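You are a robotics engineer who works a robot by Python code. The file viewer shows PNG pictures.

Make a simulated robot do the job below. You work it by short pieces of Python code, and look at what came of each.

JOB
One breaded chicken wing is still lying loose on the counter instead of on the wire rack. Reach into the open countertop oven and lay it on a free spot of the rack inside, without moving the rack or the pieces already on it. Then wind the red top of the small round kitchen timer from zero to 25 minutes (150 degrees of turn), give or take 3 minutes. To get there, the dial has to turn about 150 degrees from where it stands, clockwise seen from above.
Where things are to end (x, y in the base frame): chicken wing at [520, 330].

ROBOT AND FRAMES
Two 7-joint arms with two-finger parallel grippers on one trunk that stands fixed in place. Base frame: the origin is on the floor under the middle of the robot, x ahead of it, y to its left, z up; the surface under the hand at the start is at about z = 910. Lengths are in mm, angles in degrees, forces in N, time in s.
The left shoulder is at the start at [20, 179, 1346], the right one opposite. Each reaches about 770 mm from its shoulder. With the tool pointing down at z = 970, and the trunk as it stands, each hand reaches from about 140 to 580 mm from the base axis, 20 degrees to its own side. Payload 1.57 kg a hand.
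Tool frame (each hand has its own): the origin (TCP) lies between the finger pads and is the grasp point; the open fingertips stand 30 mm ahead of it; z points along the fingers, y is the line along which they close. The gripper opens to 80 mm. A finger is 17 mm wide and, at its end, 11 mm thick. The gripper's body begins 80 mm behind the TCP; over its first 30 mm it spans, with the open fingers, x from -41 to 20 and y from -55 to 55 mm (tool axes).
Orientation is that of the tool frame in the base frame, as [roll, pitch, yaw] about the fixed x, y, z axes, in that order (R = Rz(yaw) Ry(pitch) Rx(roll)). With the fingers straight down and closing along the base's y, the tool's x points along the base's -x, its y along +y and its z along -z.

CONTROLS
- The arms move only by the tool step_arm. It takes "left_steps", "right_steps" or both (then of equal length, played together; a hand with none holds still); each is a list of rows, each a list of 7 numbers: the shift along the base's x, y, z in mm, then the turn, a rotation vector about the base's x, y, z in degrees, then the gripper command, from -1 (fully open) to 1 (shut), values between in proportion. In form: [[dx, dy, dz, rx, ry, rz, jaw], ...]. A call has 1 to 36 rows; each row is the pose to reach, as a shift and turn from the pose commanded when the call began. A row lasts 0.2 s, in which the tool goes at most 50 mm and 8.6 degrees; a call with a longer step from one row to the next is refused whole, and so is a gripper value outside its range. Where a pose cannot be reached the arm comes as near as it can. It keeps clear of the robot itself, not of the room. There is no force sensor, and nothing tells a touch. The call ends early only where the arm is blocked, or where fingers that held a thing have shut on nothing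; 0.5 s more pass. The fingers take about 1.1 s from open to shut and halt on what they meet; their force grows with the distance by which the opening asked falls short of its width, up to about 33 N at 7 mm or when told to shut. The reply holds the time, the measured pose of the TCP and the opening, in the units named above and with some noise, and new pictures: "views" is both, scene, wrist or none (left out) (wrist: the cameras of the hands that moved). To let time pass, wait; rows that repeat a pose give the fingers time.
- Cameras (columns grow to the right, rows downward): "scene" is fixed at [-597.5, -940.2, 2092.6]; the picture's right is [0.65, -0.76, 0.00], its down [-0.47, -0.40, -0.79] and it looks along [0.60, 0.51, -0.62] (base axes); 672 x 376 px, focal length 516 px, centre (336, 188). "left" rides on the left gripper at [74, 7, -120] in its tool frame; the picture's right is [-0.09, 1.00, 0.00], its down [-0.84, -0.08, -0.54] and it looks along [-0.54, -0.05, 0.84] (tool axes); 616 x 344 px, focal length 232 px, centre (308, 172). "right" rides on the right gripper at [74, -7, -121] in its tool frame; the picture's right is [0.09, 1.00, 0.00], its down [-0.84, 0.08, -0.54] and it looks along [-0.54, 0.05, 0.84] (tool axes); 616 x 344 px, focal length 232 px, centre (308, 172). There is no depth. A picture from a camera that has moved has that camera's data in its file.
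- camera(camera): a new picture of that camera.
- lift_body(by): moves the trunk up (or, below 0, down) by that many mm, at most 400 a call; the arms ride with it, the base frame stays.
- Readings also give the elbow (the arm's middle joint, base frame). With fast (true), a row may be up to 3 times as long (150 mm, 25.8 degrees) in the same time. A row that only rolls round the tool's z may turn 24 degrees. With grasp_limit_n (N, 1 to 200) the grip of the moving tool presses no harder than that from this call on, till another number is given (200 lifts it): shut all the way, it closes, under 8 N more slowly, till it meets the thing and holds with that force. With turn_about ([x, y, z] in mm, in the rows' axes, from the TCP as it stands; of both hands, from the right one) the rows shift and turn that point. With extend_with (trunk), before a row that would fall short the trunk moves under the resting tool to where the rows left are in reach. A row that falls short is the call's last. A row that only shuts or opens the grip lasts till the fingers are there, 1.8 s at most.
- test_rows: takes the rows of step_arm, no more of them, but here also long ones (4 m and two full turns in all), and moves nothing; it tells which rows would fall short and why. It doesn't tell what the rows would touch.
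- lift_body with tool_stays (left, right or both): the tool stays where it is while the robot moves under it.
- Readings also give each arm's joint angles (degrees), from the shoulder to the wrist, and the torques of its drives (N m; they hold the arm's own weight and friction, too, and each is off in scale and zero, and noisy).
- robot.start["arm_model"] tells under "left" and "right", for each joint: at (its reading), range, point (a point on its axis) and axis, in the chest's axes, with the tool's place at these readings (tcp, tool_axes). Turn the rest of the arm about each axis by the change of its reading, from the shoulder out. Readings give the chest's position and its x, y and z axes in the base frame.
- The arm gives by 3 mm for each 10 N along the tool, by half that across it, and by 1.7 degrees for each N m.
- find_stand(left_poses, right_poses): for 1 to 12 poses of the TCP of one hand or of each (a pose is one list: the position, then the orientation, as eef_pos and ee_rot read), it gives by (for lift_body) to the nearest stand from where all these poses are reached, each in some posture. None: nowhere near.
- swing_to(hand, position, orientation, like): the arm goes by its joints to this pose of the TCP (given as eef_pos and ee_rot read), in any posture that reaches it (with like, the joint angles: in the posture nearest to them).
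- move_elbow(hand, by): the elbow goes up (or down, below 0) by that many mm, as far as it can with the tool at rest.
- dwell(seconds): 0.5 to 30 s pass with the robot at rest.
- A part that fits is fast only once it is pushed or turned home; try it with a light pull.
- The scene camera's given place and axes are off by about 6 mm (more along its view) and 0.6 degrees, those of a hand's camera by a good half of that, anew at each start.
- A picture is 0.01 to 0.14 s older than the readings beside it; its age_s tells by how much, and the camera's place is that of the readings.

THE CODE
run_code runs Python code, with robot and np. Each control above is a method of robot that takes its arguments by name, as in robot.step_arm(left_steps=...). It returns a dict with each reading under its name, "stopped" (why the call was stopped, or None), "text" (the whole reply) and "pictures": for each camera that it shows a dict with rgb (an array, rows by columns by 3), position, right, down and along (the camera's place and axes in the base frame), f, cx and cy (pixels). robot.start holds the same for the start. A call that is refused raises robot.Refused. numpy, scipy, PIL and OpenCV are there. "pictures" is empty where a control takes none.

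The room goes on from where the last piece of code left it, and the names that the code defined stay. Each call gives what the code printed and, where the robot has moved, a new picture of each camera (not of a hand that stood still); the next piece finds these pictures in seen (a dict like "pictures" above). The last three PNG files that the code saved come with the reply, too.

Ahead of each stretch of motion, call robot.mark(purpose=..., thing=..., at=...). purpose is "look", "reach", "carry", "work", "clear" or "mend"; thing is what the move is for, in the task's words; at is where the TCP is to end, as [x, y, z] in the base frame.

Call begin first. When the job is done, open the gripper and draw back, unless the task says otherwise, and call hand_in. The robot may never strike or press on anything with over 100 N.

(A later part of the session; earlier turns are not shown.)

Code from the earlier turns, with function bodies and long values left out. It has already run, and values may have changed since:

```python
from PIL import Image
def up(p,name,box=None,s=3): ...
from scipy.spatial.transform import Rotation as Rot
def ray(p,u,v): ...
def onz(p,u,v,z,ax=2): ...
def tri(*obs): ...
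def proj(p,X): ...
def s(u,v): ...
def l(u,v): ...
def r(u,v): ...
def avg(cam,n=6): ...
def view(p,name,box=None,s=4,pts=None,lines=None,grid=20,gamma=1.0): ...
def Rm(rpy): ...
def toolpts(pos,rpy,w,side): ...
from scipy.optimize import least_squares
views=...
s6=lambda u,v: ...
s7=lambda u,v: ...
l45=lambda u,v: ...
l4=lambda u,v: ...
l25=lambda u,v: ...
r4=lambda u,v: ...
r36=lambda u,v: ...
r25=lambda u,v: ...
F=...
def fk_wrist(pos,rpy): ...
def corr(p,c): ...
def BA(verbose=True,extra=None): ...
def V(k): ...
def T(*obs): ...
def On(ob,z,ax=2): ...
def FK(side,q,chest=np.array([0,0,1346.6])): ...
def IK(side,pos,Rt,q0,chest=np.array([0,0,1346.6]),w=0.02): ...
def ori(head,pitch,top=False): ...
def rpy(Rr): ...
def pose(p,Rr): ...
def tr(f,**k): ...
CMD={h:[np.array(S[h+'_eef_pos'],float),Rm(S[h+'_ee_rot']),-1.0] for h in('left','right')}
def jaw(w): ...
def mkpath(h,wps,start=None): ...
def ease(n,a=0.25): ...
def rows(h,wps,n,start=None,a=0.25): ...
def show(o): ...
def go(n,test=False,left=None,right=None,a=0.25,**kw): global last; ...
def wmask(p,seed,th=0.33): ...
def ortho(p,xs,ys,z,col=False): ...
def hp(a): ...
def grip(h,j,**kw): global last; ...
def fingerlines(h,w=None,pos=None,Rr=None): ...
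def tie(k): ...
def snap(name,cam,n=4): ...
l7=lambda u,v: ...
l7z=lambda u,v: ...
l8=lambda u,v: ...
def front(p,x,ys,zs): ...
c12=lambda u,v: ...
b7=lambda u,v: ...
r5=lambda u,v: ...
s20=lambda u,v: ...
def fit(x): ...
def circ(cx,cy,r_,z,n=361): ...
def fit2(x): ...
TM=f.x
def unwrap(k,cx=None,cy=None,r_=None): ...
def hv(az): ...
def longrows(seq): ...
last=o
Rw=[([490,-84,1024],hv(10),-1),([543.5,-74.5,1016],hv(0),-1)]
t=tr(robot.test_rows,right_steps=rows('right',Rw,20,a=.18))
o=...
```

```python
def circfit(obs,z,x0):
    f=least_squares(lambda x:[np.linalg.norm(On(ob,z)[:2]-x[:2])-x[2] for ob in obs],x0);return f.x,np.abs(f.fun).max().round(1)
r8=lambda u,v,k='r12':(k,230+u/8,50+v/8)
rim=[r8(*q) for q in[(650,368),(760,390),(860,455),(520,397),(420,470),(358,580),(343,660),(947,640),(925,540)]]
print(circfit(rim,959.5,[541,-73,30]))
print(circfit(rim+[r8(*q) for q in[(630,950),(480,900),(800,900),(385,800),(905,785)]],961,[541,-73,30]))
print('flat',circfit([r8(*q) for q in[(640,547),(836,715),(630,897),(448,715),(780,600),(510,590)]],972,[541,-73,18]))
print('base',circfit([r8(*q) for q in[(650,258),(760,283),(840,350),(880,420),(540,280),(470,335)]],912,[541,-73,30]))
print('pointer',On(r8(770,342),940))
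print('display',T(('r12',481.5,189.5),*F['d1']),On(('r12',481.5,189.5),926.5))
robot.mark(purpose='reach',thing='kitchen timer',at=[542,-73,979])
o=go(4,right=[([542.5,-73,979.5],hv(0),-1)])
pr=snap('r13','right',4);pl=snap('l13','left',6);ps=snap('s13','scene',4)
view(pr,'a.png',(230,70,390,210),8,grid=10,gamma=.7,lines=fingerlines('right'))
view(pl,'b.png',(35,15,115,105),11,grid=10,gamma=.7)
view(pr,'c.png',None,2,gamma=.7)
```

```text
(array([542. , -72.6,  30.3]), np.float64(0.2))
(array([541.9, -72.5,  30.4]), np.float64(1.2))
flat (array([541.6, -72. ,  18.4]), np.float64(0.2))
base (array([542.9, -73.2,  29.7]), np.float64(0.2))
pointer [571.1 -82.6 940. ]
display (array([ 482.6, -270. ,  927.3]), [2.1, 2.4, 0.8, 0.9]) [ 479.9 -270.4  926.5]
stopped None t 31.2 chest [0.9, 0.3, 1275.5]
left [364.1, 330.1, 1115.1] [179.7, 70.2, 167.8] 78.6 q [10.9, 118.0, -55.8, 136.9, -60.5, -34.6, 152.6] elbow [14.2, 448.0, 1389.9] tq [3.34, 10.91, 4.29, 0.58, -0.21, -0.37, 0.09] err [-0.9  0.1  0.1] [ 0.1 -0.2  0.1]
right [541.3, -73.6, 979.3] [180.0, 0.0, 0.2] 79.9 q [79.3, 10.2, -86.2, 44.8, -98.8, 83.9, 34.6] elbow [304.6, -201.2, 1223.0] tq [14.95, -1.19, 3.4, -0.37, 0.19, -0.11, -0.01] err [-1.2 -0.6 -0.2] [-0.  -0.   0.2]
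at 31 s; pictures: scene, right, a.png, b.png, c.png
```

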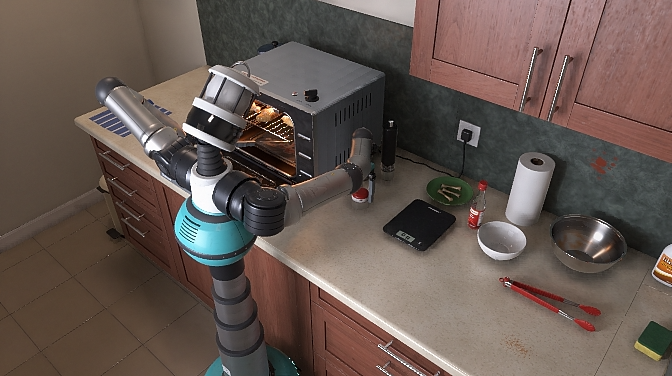

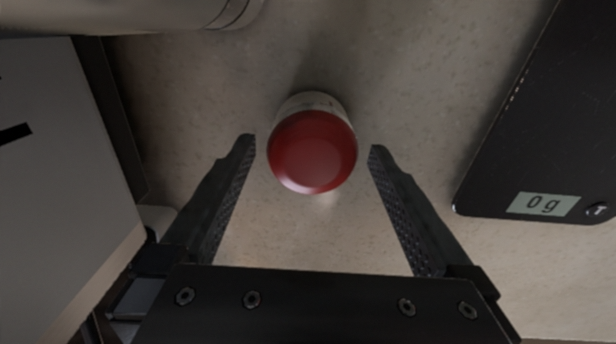

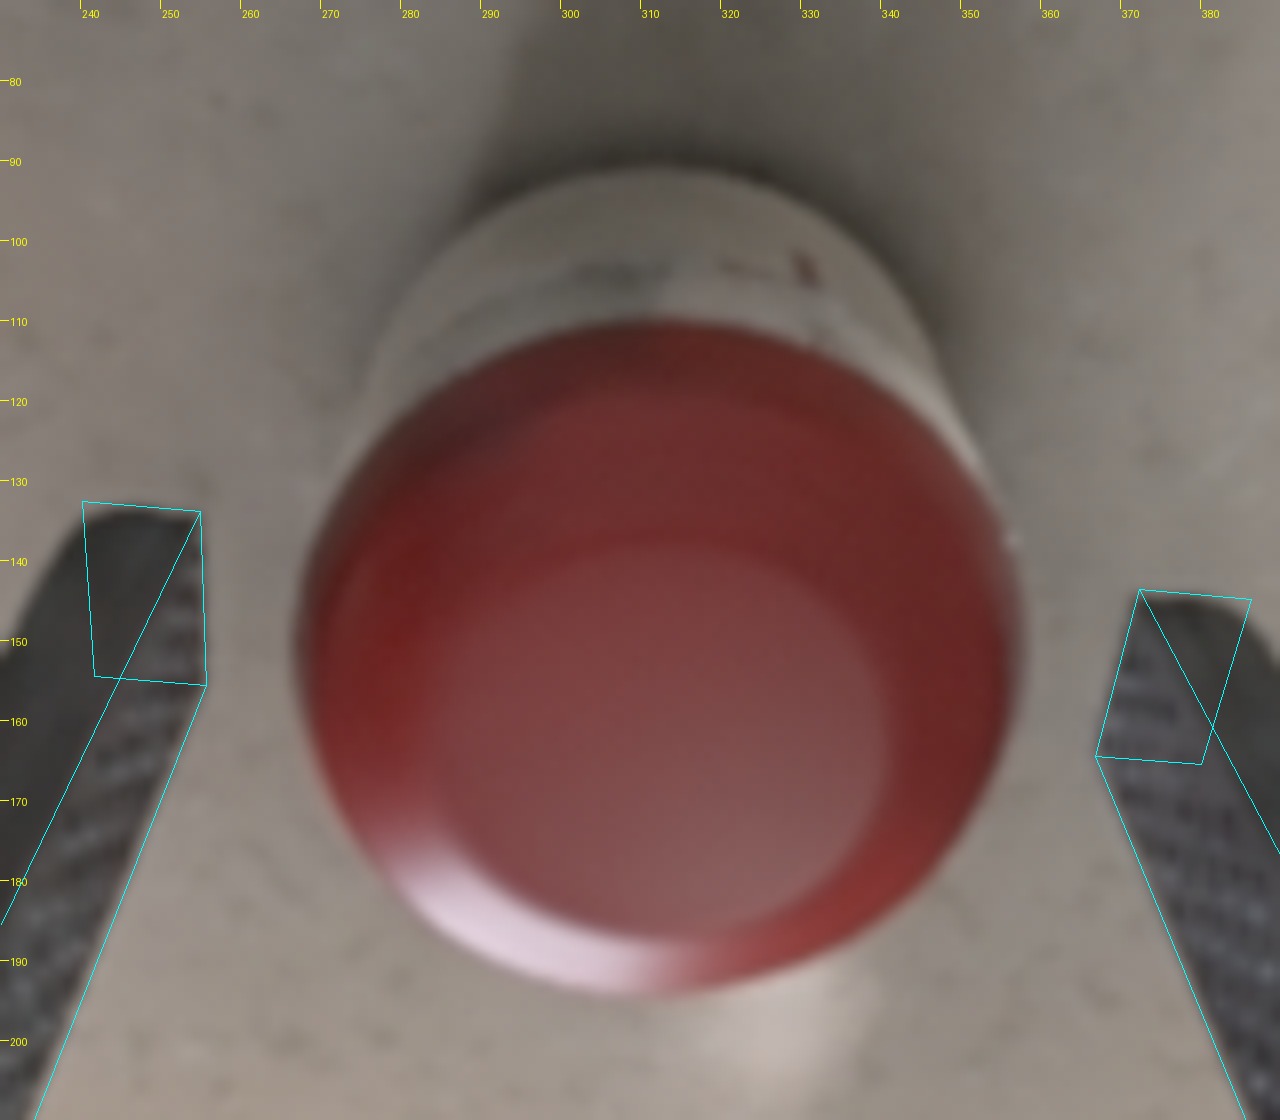

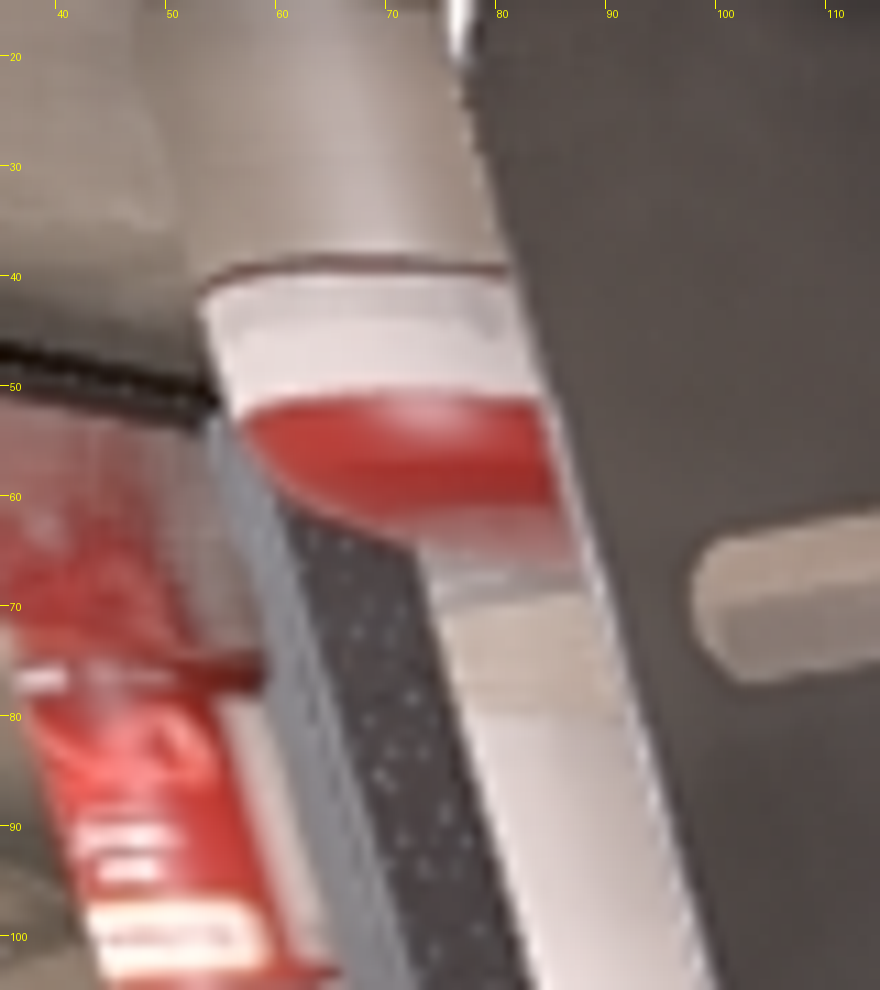

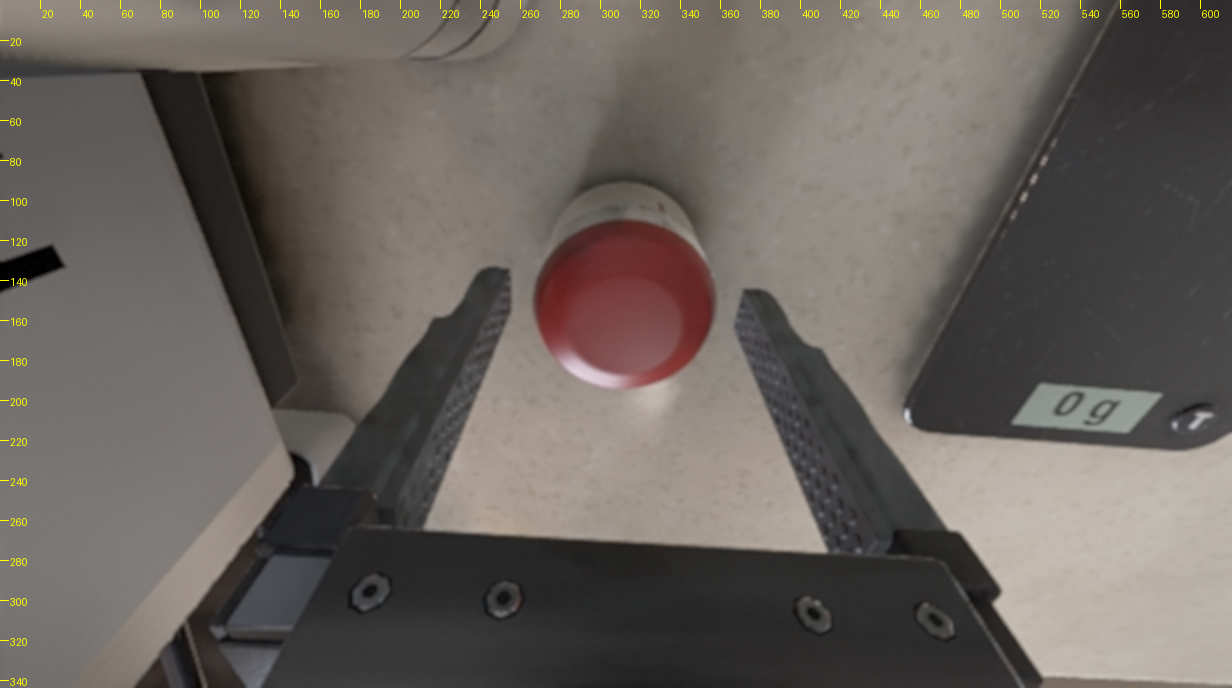

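```python
r9=lambda u,v,k='r13':(k,230+u/8,70+v/8)
rim2=[r9(*q) for q in[(660,319),(800,347),(920,425),(520,345),(400,420),(315,550),(293,650),(1023,640),(1000,540)]]
for z in(955,959.5,964): print(z,circfit(rim,z,[541,-73,30]),circfit(rim2,z,[541,-73,30]))
cc=circfit(rim2,959.5,[541,-73,30])[0];print('offset',cc[:2]-np.array(last['right_eef_pos'][:2]))
q=On(r9(805,270),940);print('pointer az',np.degrees(np.arctan2(q[1]-cc[1],q[0]-cc[0])))
if np.linalg.norm(cc[:2]-np.array(last['right_eef_pos'][:2]))<2.5:
    robot.mark(purpose='reach',thing='kitchen timer',at=[542,-73,979])
    o=grip('right',1,grasp_limit_n=25)
    pr=snap('r14','right',4);pl=snap('l14','left',4);ps=snap('s14','scene',4)
    view(pr,'a.png',(230,70,390,210),7,grid=10,gamma=.7)
    view(ps,'b.png',(340,165,385,215),16,grid=5,gamma=.7)
```

```text
955 (array([540. , -72.9,  31.1]), np.float64(0.2)) (array([540.4, -72.9,  31.2]), np.float64(0.3))
959.5 (array([542. , -72.6,  30.3]), np.float64(0.2)) (array([542.8, -72.6,  30.2]), np.float64(0.3))
964 (array([543.9, -72.4,  29.5]), np.float64(0.2)) (array([545.2, -72.2,  29.2]), np.float64(0.3))
offset [1.5 1. ]
pointer az -18.31823443890043
stopped None t 32.4 chest [0.9, 0.3, 1275.5]
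left [364.1, 330.2, 1115.1] [179.7, 70.2, 167.8] 78.6 q [10.9, 118.0, -55.8, 136.9, -60.5, -34.6, 152.6] elbow [14.2, 448.0, 1389.9] tq [3.29, 10.75, 4.34, 0.62, -0.21, -0.35, 0.07] err [-0.9  0.2  0.1] [ 0.1 -0.2  0.1]
right [541.2, -73.5, 979.3] [-179.9, 0.0, 0.2] 61.1 q [79.3, 10.2, -86.2, 44.9, -98.8, 83.8, 34.6] elbow [304.6, -201.2, 1223.0] tq [14.77, 0.07, 3.01, -0.02, 0.18, -0.11, -0.09] err [-1.3 -0.5 -0.2] [0.1 0.  0.2]
at 32 s; pictures: scene, right, a.png, b.png
```

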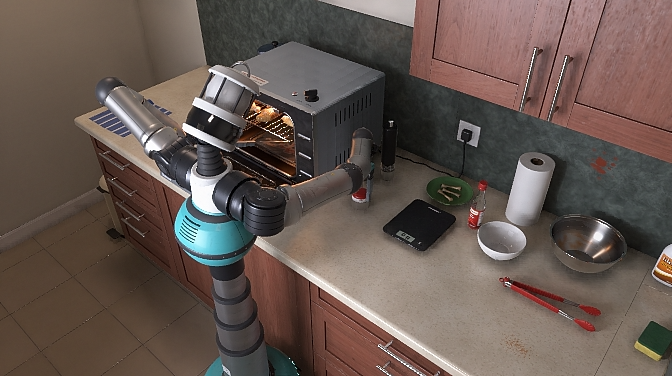

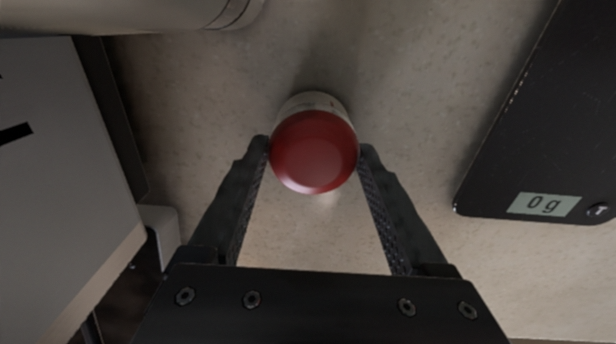

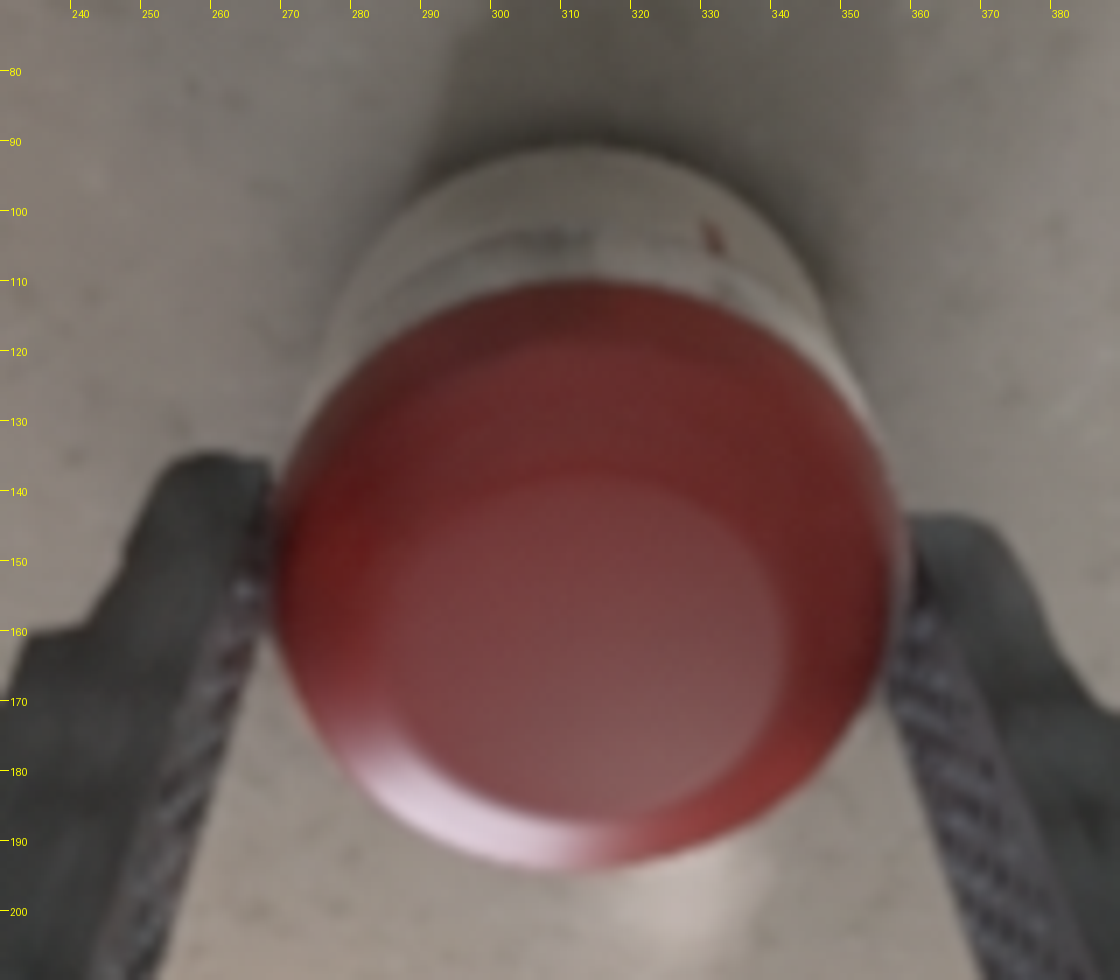

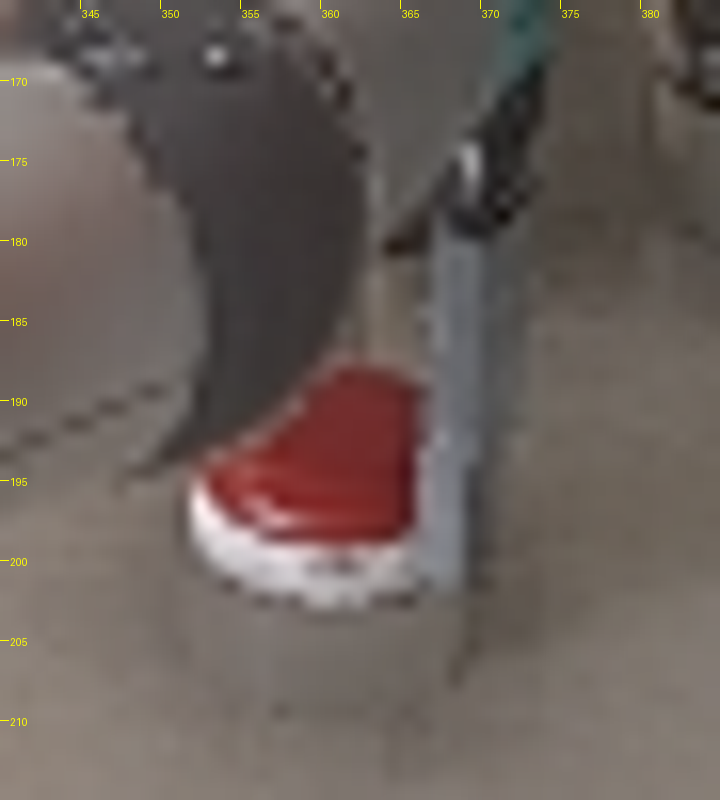

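```python
c0=CMD['right'][0]+[1.0,0,0]
def tp(az,dz): return c0+[-1.0*np.cos(np.radians(az)),-1.0*np.sin(np.radians(az)),dz]
def turn(azs,dzs,**kw):
    global last
    rw=[[float(x) for x in np.r_[tp(a_,d_)-CMD['right'][0],np.degrees(Rot.from_matrix(hv(a_)@CMD['right'][1].T).as_rotvec()),1]] for a_,d_ in zip(azs,dzs)]
    t=tr(robot.test_rows,right_steps=rw);print(t)
    if not t.startswith('every'): return
    o=robot.step_arm(right_steps=rw,**kw);last=o;CMD['right']=[tp(azs[-1],dzs[-1]),hv(azs[-1]),1];show(o);return o
robot.mark(purpose='work',thing='red top of the kitchen timer',at=[543,-73,977])
o=turn([0,-1,-5,-12,-19,-25,-28],[-1.5,-2.5,-2.5,-2.5,-2.5,-2.5,-2.5])
pr=snap('r15','right',4);ps=snap('s15','scene',4)
view(pr,'a.png',(230,70,390,210),7,grid=10,gamma=.7)
view(ps,'b.png',(340,165,385,215),16,grid=5,gamma=.7)
def uw(k,gain=1.0):
    if k[0]=='r':
        o_,Rr=views[k][2];c=o_+Rr[:,0]*1.5;return np.clip(unwrap(k,c[0],c[1],30.5)*gain,0,255).astype(np.uint8)
    return unwrap(k)
Image.fromarray(np.vstack([np.roll(uw(k,1.8),720,1) for k in('r14','r15')])).save('c.png')
```

```text
every row is in reach
stopped None t 34.1 chest [0.7, 0.4, 1275.6]
left [364.0, 329.5, 1114.9] [179.8, 70.2, 167.8] 78.6 q [10.9, 117.9, -55.6, 136.8, -60.3, -34.5, 152.5] elbow [13.3, 445.8, 1392.1] tq [2.84, 10.23, 4.52, 0.37, -0.15, -0.3, 0.05] err [-1.  -0.5 -0.1] [ 0.  -0.2 -0. ]
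right [544.1, -73.7, 980.7] [-179.9, 0.0, -27.7] 61.0 q [79.0, 9.8, -85.4, 44.0, -99.4, 84.0, 62.0] elbow [308.3, -200.9, 1221.4] tq [11.75, -0.29, 2.64, -0.31, 0.22, -0.14, 0.01] err [ 1.5 -1.2  3.7] [ 0.1 -0.   0.3]
at 34 s; pictures: scene, right, a.png, b.png, c.png
```

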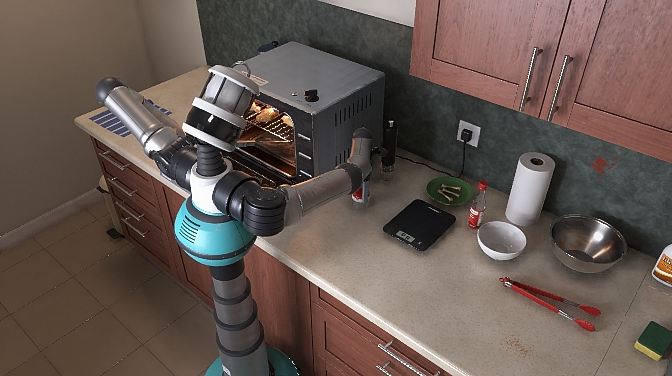

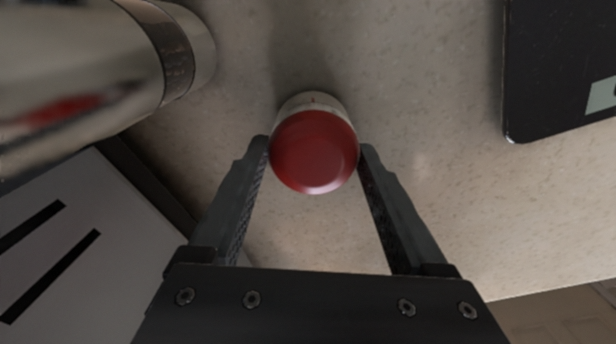

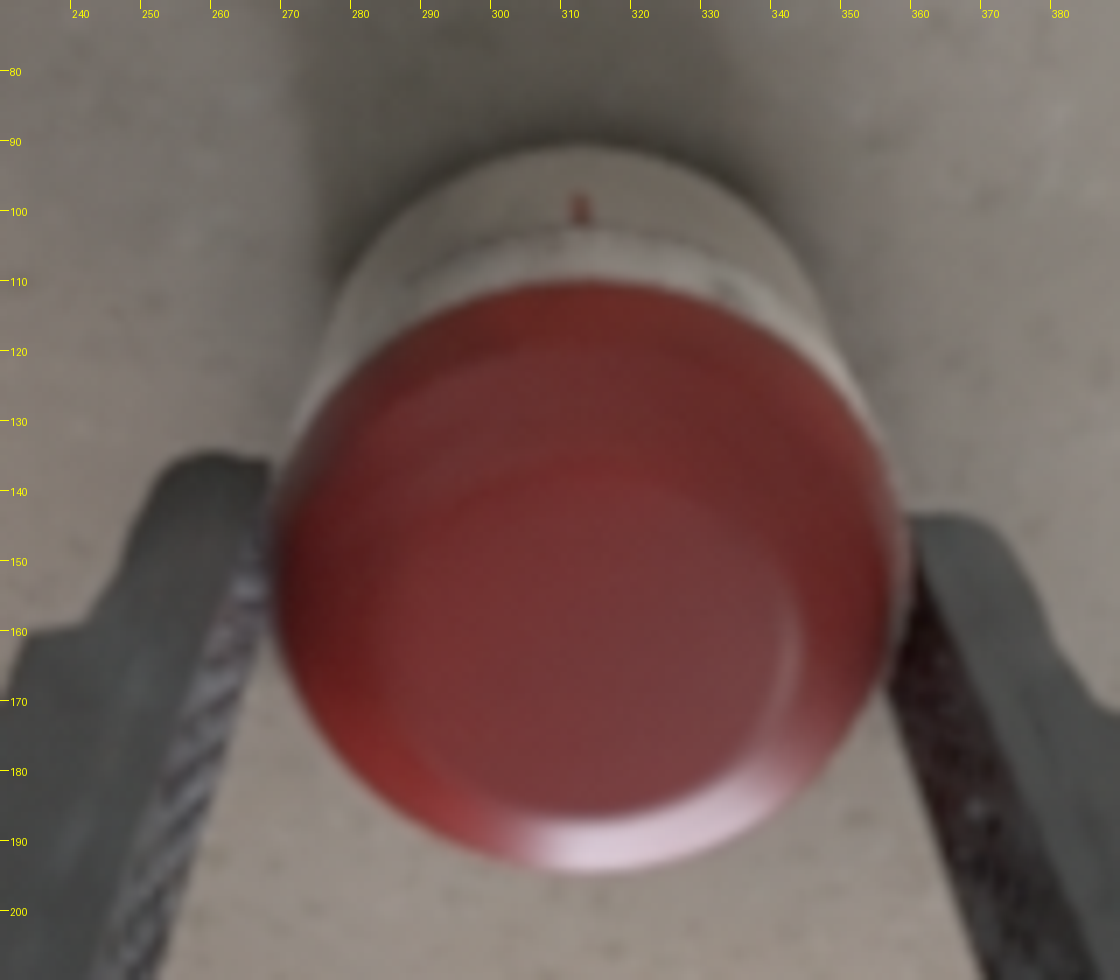

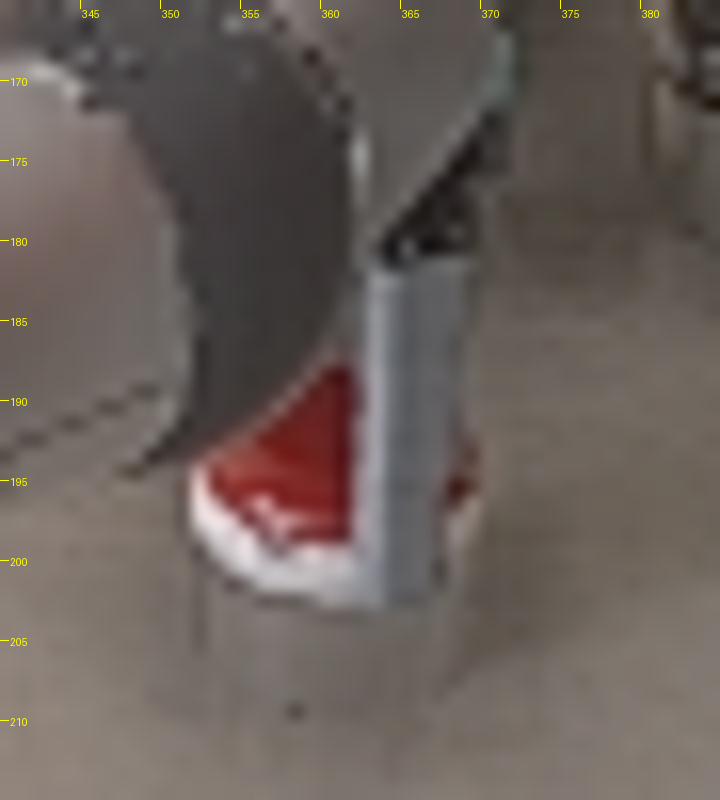

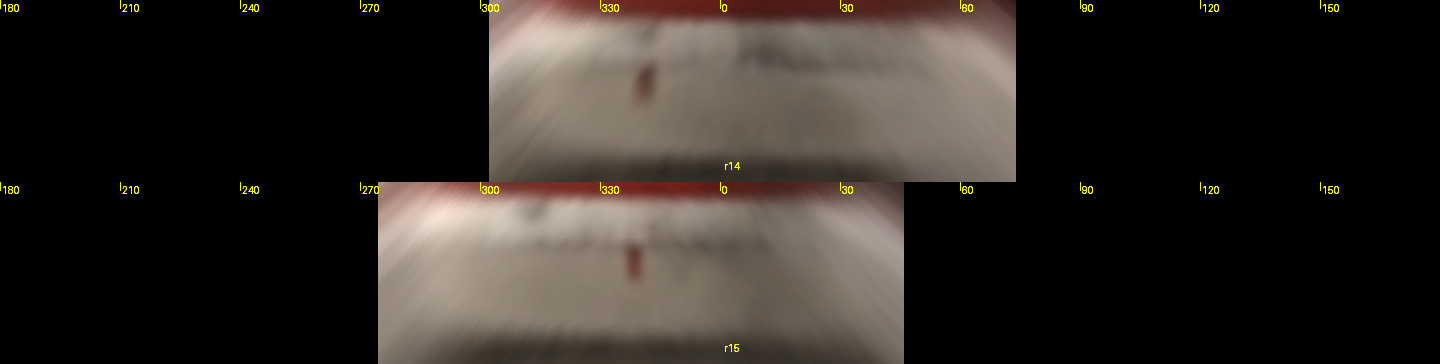

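```python
robot.mark(purpose='work',thing='red top of the kitchen timer',at=[543,-73,976])
o=turn([-30,-36,-44,-52,-59,-64,-66],[-3.5]*7)
pr=snap('r16','right',4)
view(pr,'a.png',(230,70,390,210),7,grid=10,gamma=.7)
Image.fromarray(np.vstack([np.roll(uw(k,1.8),720,1) for k in('r14','r15','r16')])).save('c.png')
```

```text
every row is in reach
stopped None t 35.8 chest [0.4, 0.2, 1275.6]
left [363.8, 329.3, 1115.0] [179.8, 70.2, 167.7] 78.6 q [10.9, 117.9, -55.6, 136.8, -60.3, -34.5, 152.5] elbow [13.3, 445.8, 1392.1] tq [3.5, 10.88, 4.36, 0.67, -0.21, -0.35, 0.11] err [-1.2 -0.7  0. ] [ 0.  -0.2 -0.1]
right [544.4, -73.2, 980.7] [-179.9, 0.0, -65.8] 61.0 q [78.6, 9.5, -84.4, 43.7, -100.5, 84.4, 99.8] elbow [307.7, -200.5, 1222.1] tq [10.59, -1.73, 2.2, -0.23, 0.51, -0.22, 0.06] err [ 1.3 -1.1  4.7] [ 0.  -0.1  0.2]
at 36 s; pictures: scene, right, a.png, c.png
```

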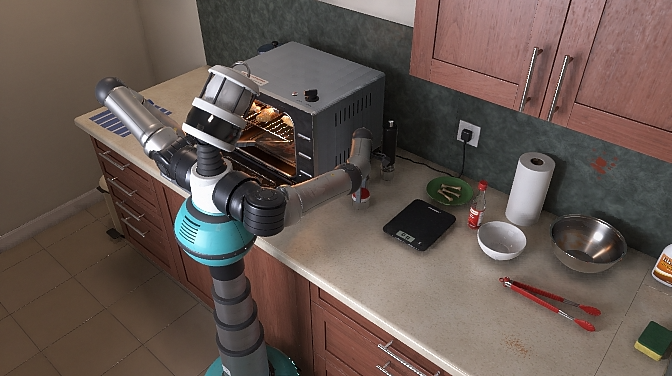

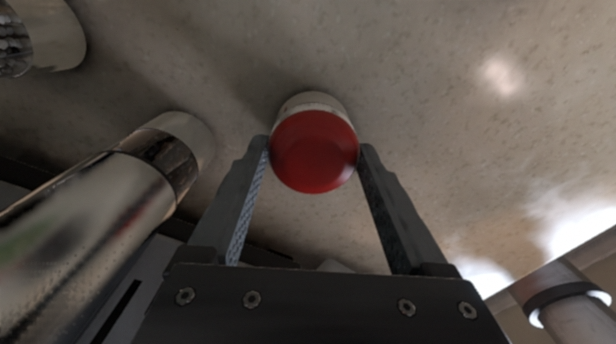

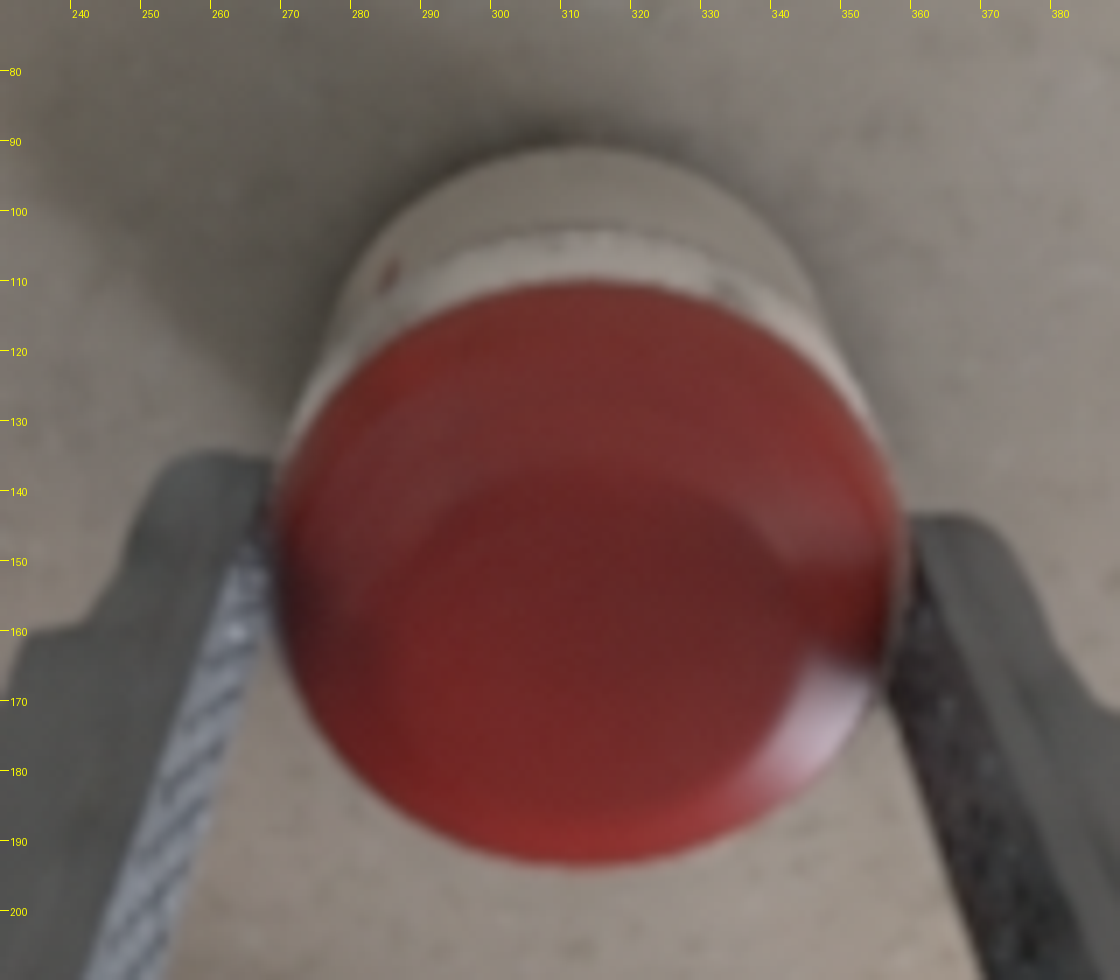

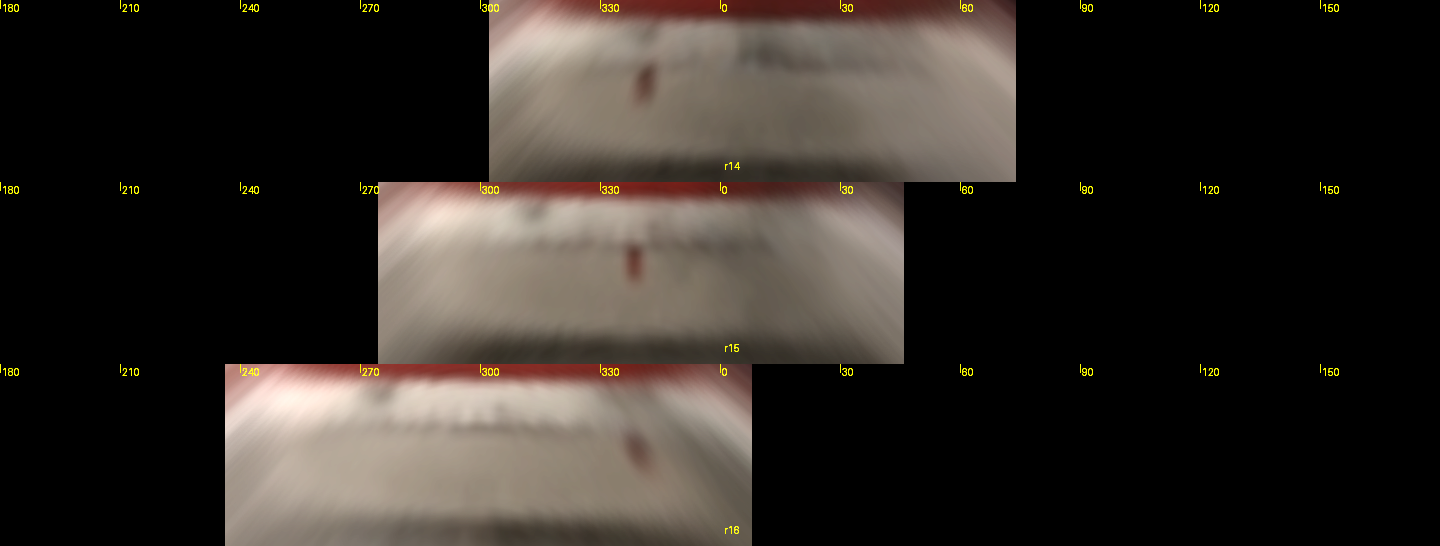

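```python
robot.mark(purpose='work',thing='red top of the kitchen timer',at=[543,-73,976])
azs=[-68,-74,-82,-90,-98,-106,-114,-121,-127,-132,-136,-139.5,-142.5,-145,-147.5,-149.5,-151,-152]
o=turn(azs,[-3.5]*len(azs))
if o:
    pr=snap('r17','right',4);pl=snap('l17','left',5);ps=snap('s17','scene',5)
    view(pr,'a.png',(230,70,390,210),7,grid=10,gamma=.7)
    view(pl,'b.png',(35,15,115,105),9,grid=10,gamma=.9)
    Image.fromarray(np.vstack([uw(k,1.5) for k in('r14','r15','r16','r17','l17','s17')])).save('c.png')
```

```text
every row is in reach
stopped None t 39.8 chest [-1.1, -0.7, 1276.3]
left [363.6, 329.4, 1115.0] [179.8, 70.2, 167.7] 78.6 q [10.8, 117.8, -55.6, 136.8, -60.3, -34.5, 152.4] elbow [13.3, 445.8, 1392.1] tq [2.93, 10.2, 4.23, 0.42, -0.23, -0.37, 0.1] err [-1.4 -0.6  0. ] [ 0.  -0.2 -0.1]
right [544.9, -72.3, 980.7] [-180.0, 0.4, -152.0] 61.0 q [62.2, -1.9, -27.8, 42.9, -156.1, 101.0, 172.3] elbow [287.6, -155.3, 1160.6] tq [10.51, -0.49, 1.05, 1.23, 0.23, -0.06, -0.04] err [0.5 0.2 4.7] [ 0.2 -0.4 -0. ]
at 40 s; pictures: scene, right, a.png, b.png, c.png
```

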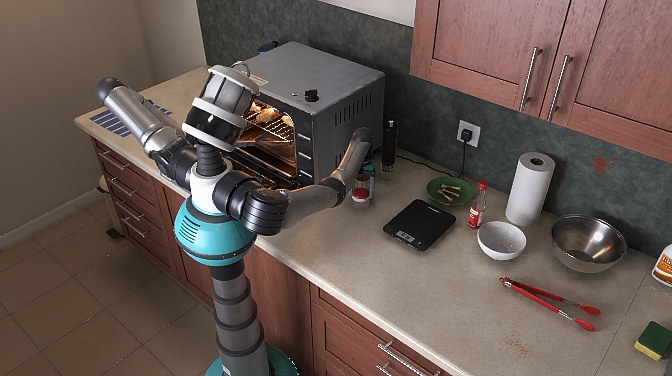

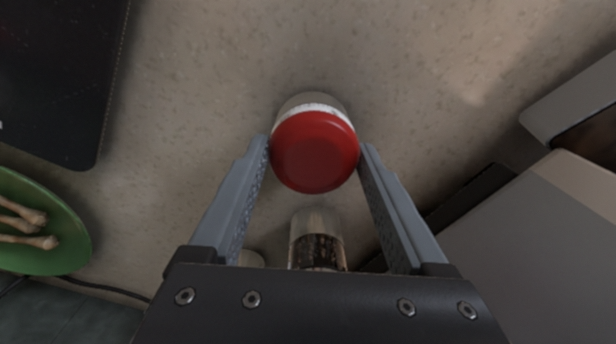

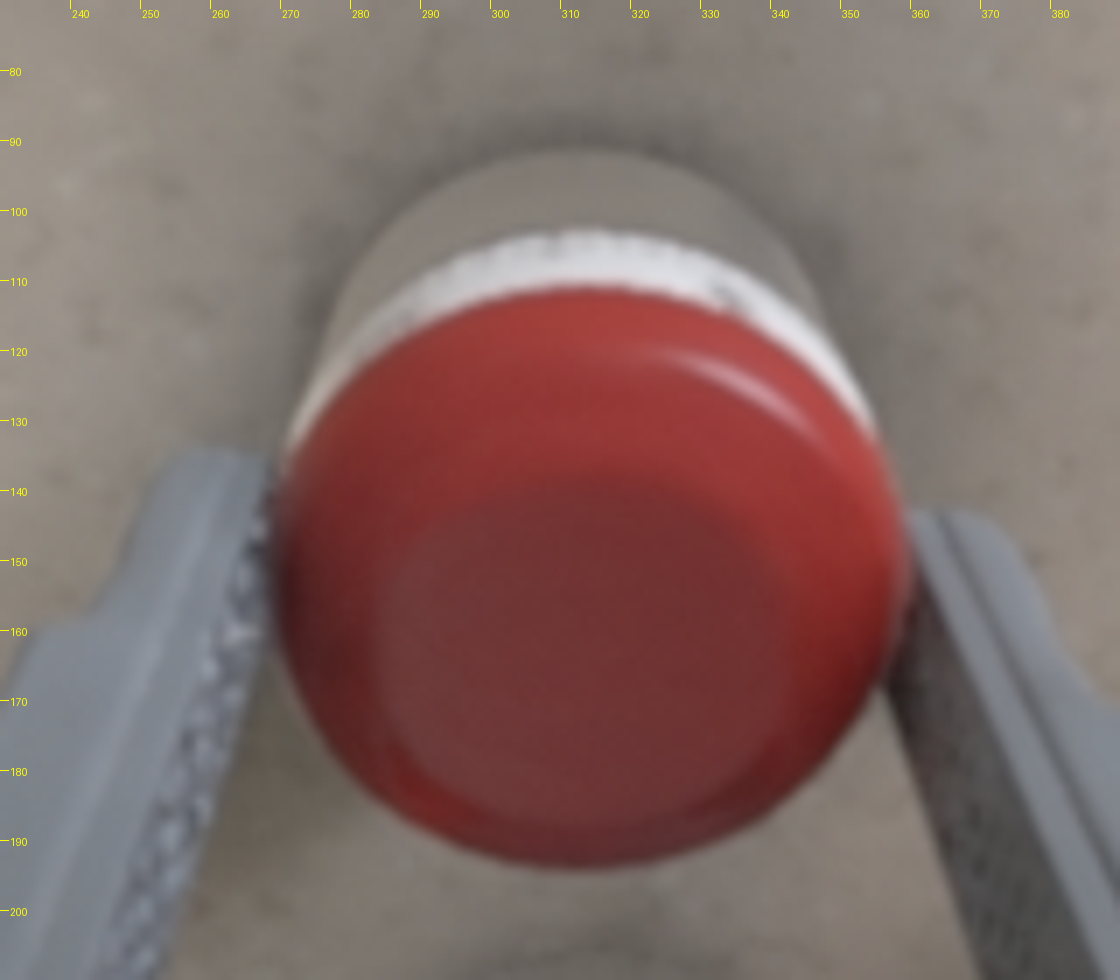

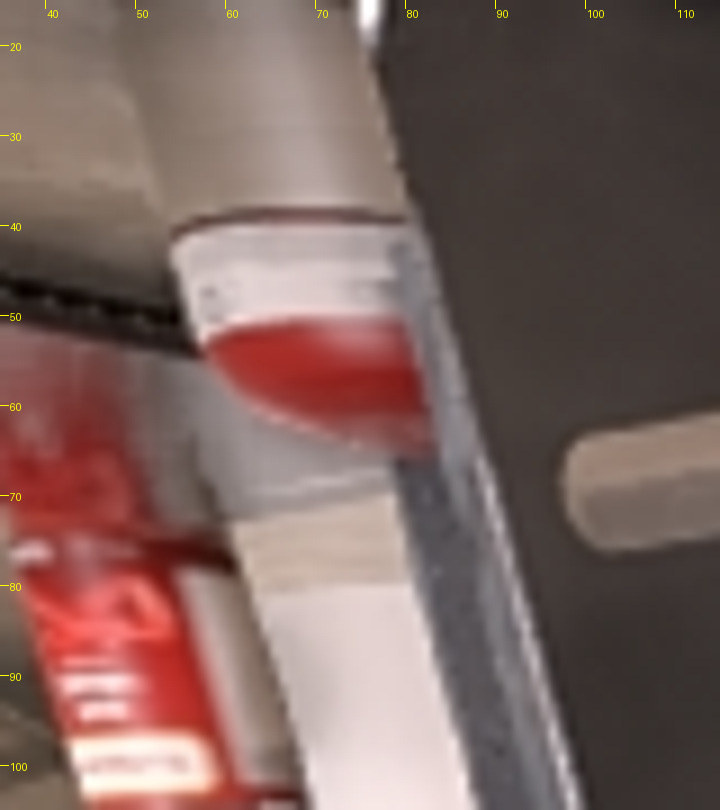

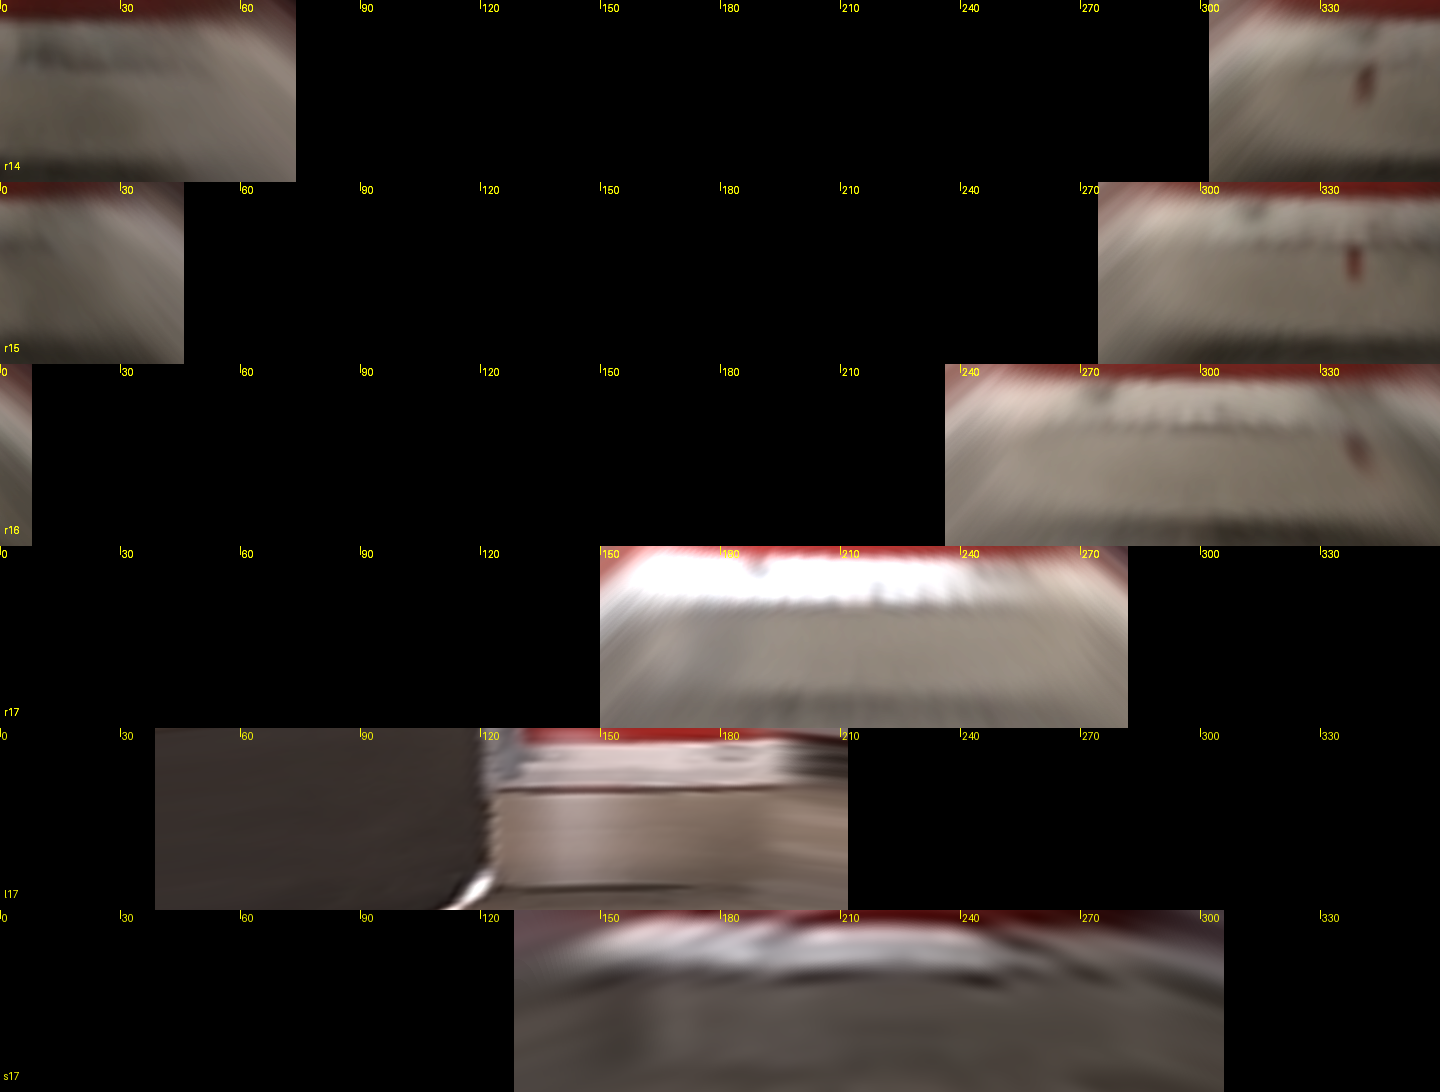

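```python
def simcam(pos,Rr):
    views['tmp']=('right',dict(views['r17'][1]),(np.array(pos,float),Rr));tie('tmp');return V('tmp')
tc=np.array([543,-73.5,0])
def cyl(a_,z): return tc+[30.5*np.cos(np.radians(a_)),30.5*np.sin(np.radians(a_)),z]
for pos,az in[([535,-100,1060],-50),([545,-130,1050],-60),([545,-160,1050],-65),([550,-170,1045],-70),([530,-160,1045],-45),([545,-150,1045],-50),([545,-200,1045],-60)]:
    p=simcam(pos,hv(az));a_=proj(p,cyl(336,932));b_=proj(p,cyl(340,932));c_=proj(p,cyl(336,943))
    e1=b_-a_;e2=c_-a_
    print(pos,az,'pointer px',a_,'area',round(abs(e1[0]*e2[1]-e1[1]*e2[0]),2),'20 at',proj(p,cyl(310,955)),'top',proj(p,tc+[0,0,971]))
for k,az in(('r12',341),('r16',338)):
    p=V(k);a_=proj(p,cyl(az-2,932));e1=proj(p,cyl(az+2,932))-a_;e2=proj(p,cyl(az-2,943))-a_;print(k,abs(e1[0]*e2[1]-e1[1]*e2[0]))
```

```text
[535, -100, 1060] -50 pointer px [277.4  92.7] area 4.13 20 at [289.   96.8] top [286.3 133.6]
[545, -130, 1050] -60 pointer px [268.4 129.9] area 4.83 20 at [277.8 134.9] top [280.8 169.7]
[545, -160, 1050] -65 pointer px [259.4 154.4] area 4.52 20 at [267.  160.3] top [272.3 192.3]
[550, -170, 1045] -70 pointer px [264.4 168.6] area 4.58 20 at [271.8 174.9] top [279.3 205.9]
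[530, -160, 1045] -45 pointer px [232.4 127.2] area 5.71 20 at [239.9 135.5] top [235.2 170.7]
[545, -150, 1045] -50 pointer px [252.2 136.7] area 6.0 20 at [261.  144.5] top [258.8 179.1]
[545, -200, 1045] -60 pointer px [238.4 176.6] area 5.16 20 at [244.3 185. ] top [247.4 215.6]
r12 6.441781171889259
r16 8.972928941781381
at 40 s; pictures: none, as the robot has not moved
```

```python
robot.mark(purpose='clear',thing='kitchen timer',at=[548,-140,1058])
Rw=[([544,-74,1018],hv(-138),-1),([548,-140,1058],hv(-64),-1)]
t=tr(robot.test_rows,right_steps=rows('right',Rw,15,start=[CMD['right'][0],CMD['right'][1],-1]));print(t)
if t.startswith('every'):
    o=grip('right',-1)
    pr=snap('r18','right',2)
    o=go(15,right=Rw)
    pr=snap('r19','right',6);pl=snap('l19','left',5);ps=snap('s19','scene',5)
    view(pr,'a.png',(230,110,340,220),10,grid=10,gamma=.7)
    view(pl,'b.png',(170,100,570,230),4,grid=20)
    view(ps,'c.png',(200,60,480,260),5,grid=20)
```

```text
every row is in reach
stopped None t 40.4 chest [-0.6, -0.5, 1276.2]
left [364.1, 329.6, 1114.8] [179.8, 70.2, 167.9] 78.6 q [10.8, 117.8, -55.6, 136.8, -60.3, -34.5, 152.4] elbow [13.3, 445.8, 1392.1] tq [3.6, 11.18, 4.32, 0.67, -0.23, -0.37, 0.1] err [-0.9 -0.4 -0.2] [ 0.  -0.2  0.1]
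right [544.0, -74.5, 975.1] [179.9, 0.2, -151.9] 79.8 q [61.5, -1.6, -27.8, 43.4, -155.8, 101.0, 172.3] elbow [287.1, -157.4, 1161.0] tq [14.62, -1.96, 0.25, 2.69, 0.16, -0.02, -0.08] err [-0.4 -2.  -0.9] [ 0.2 -0.1  0.1]
stopped None t 43.6 chest [0.4, -0.4, 1275.5]
left [364.2, 329.4, 1114.7] [179.8, 70.2, 167.8] 78.6 q [10.8, 117.8, -55.6, 136.8, -60.3, -34.5, 152.4] elbow [13.3, 445.8, 1392.1] tq [3.34, 10.8, 4.4, 0.59, -0.21, -0.33, 0.1] err [-0.8 -0.6 -0.3] [ 0.  -0.2 -0. ]
right [548.0, -139.4, 1058.7] [179.9, -0.2, -63.9] 79.8 q [74.3, 15.4, -51.8, 51.2, -124.2, 104.9, 90.0] elbow [302.0, -234.4, 1215.4] tq [14.1, -0.31, 2.77, 2.07, 0.28, -0.09, -0.02] err [0.  0.6 0.7] [-0.2  0.   0.1]
at 44 s; pictures: scene, right, a.png, b.png, c.png
```

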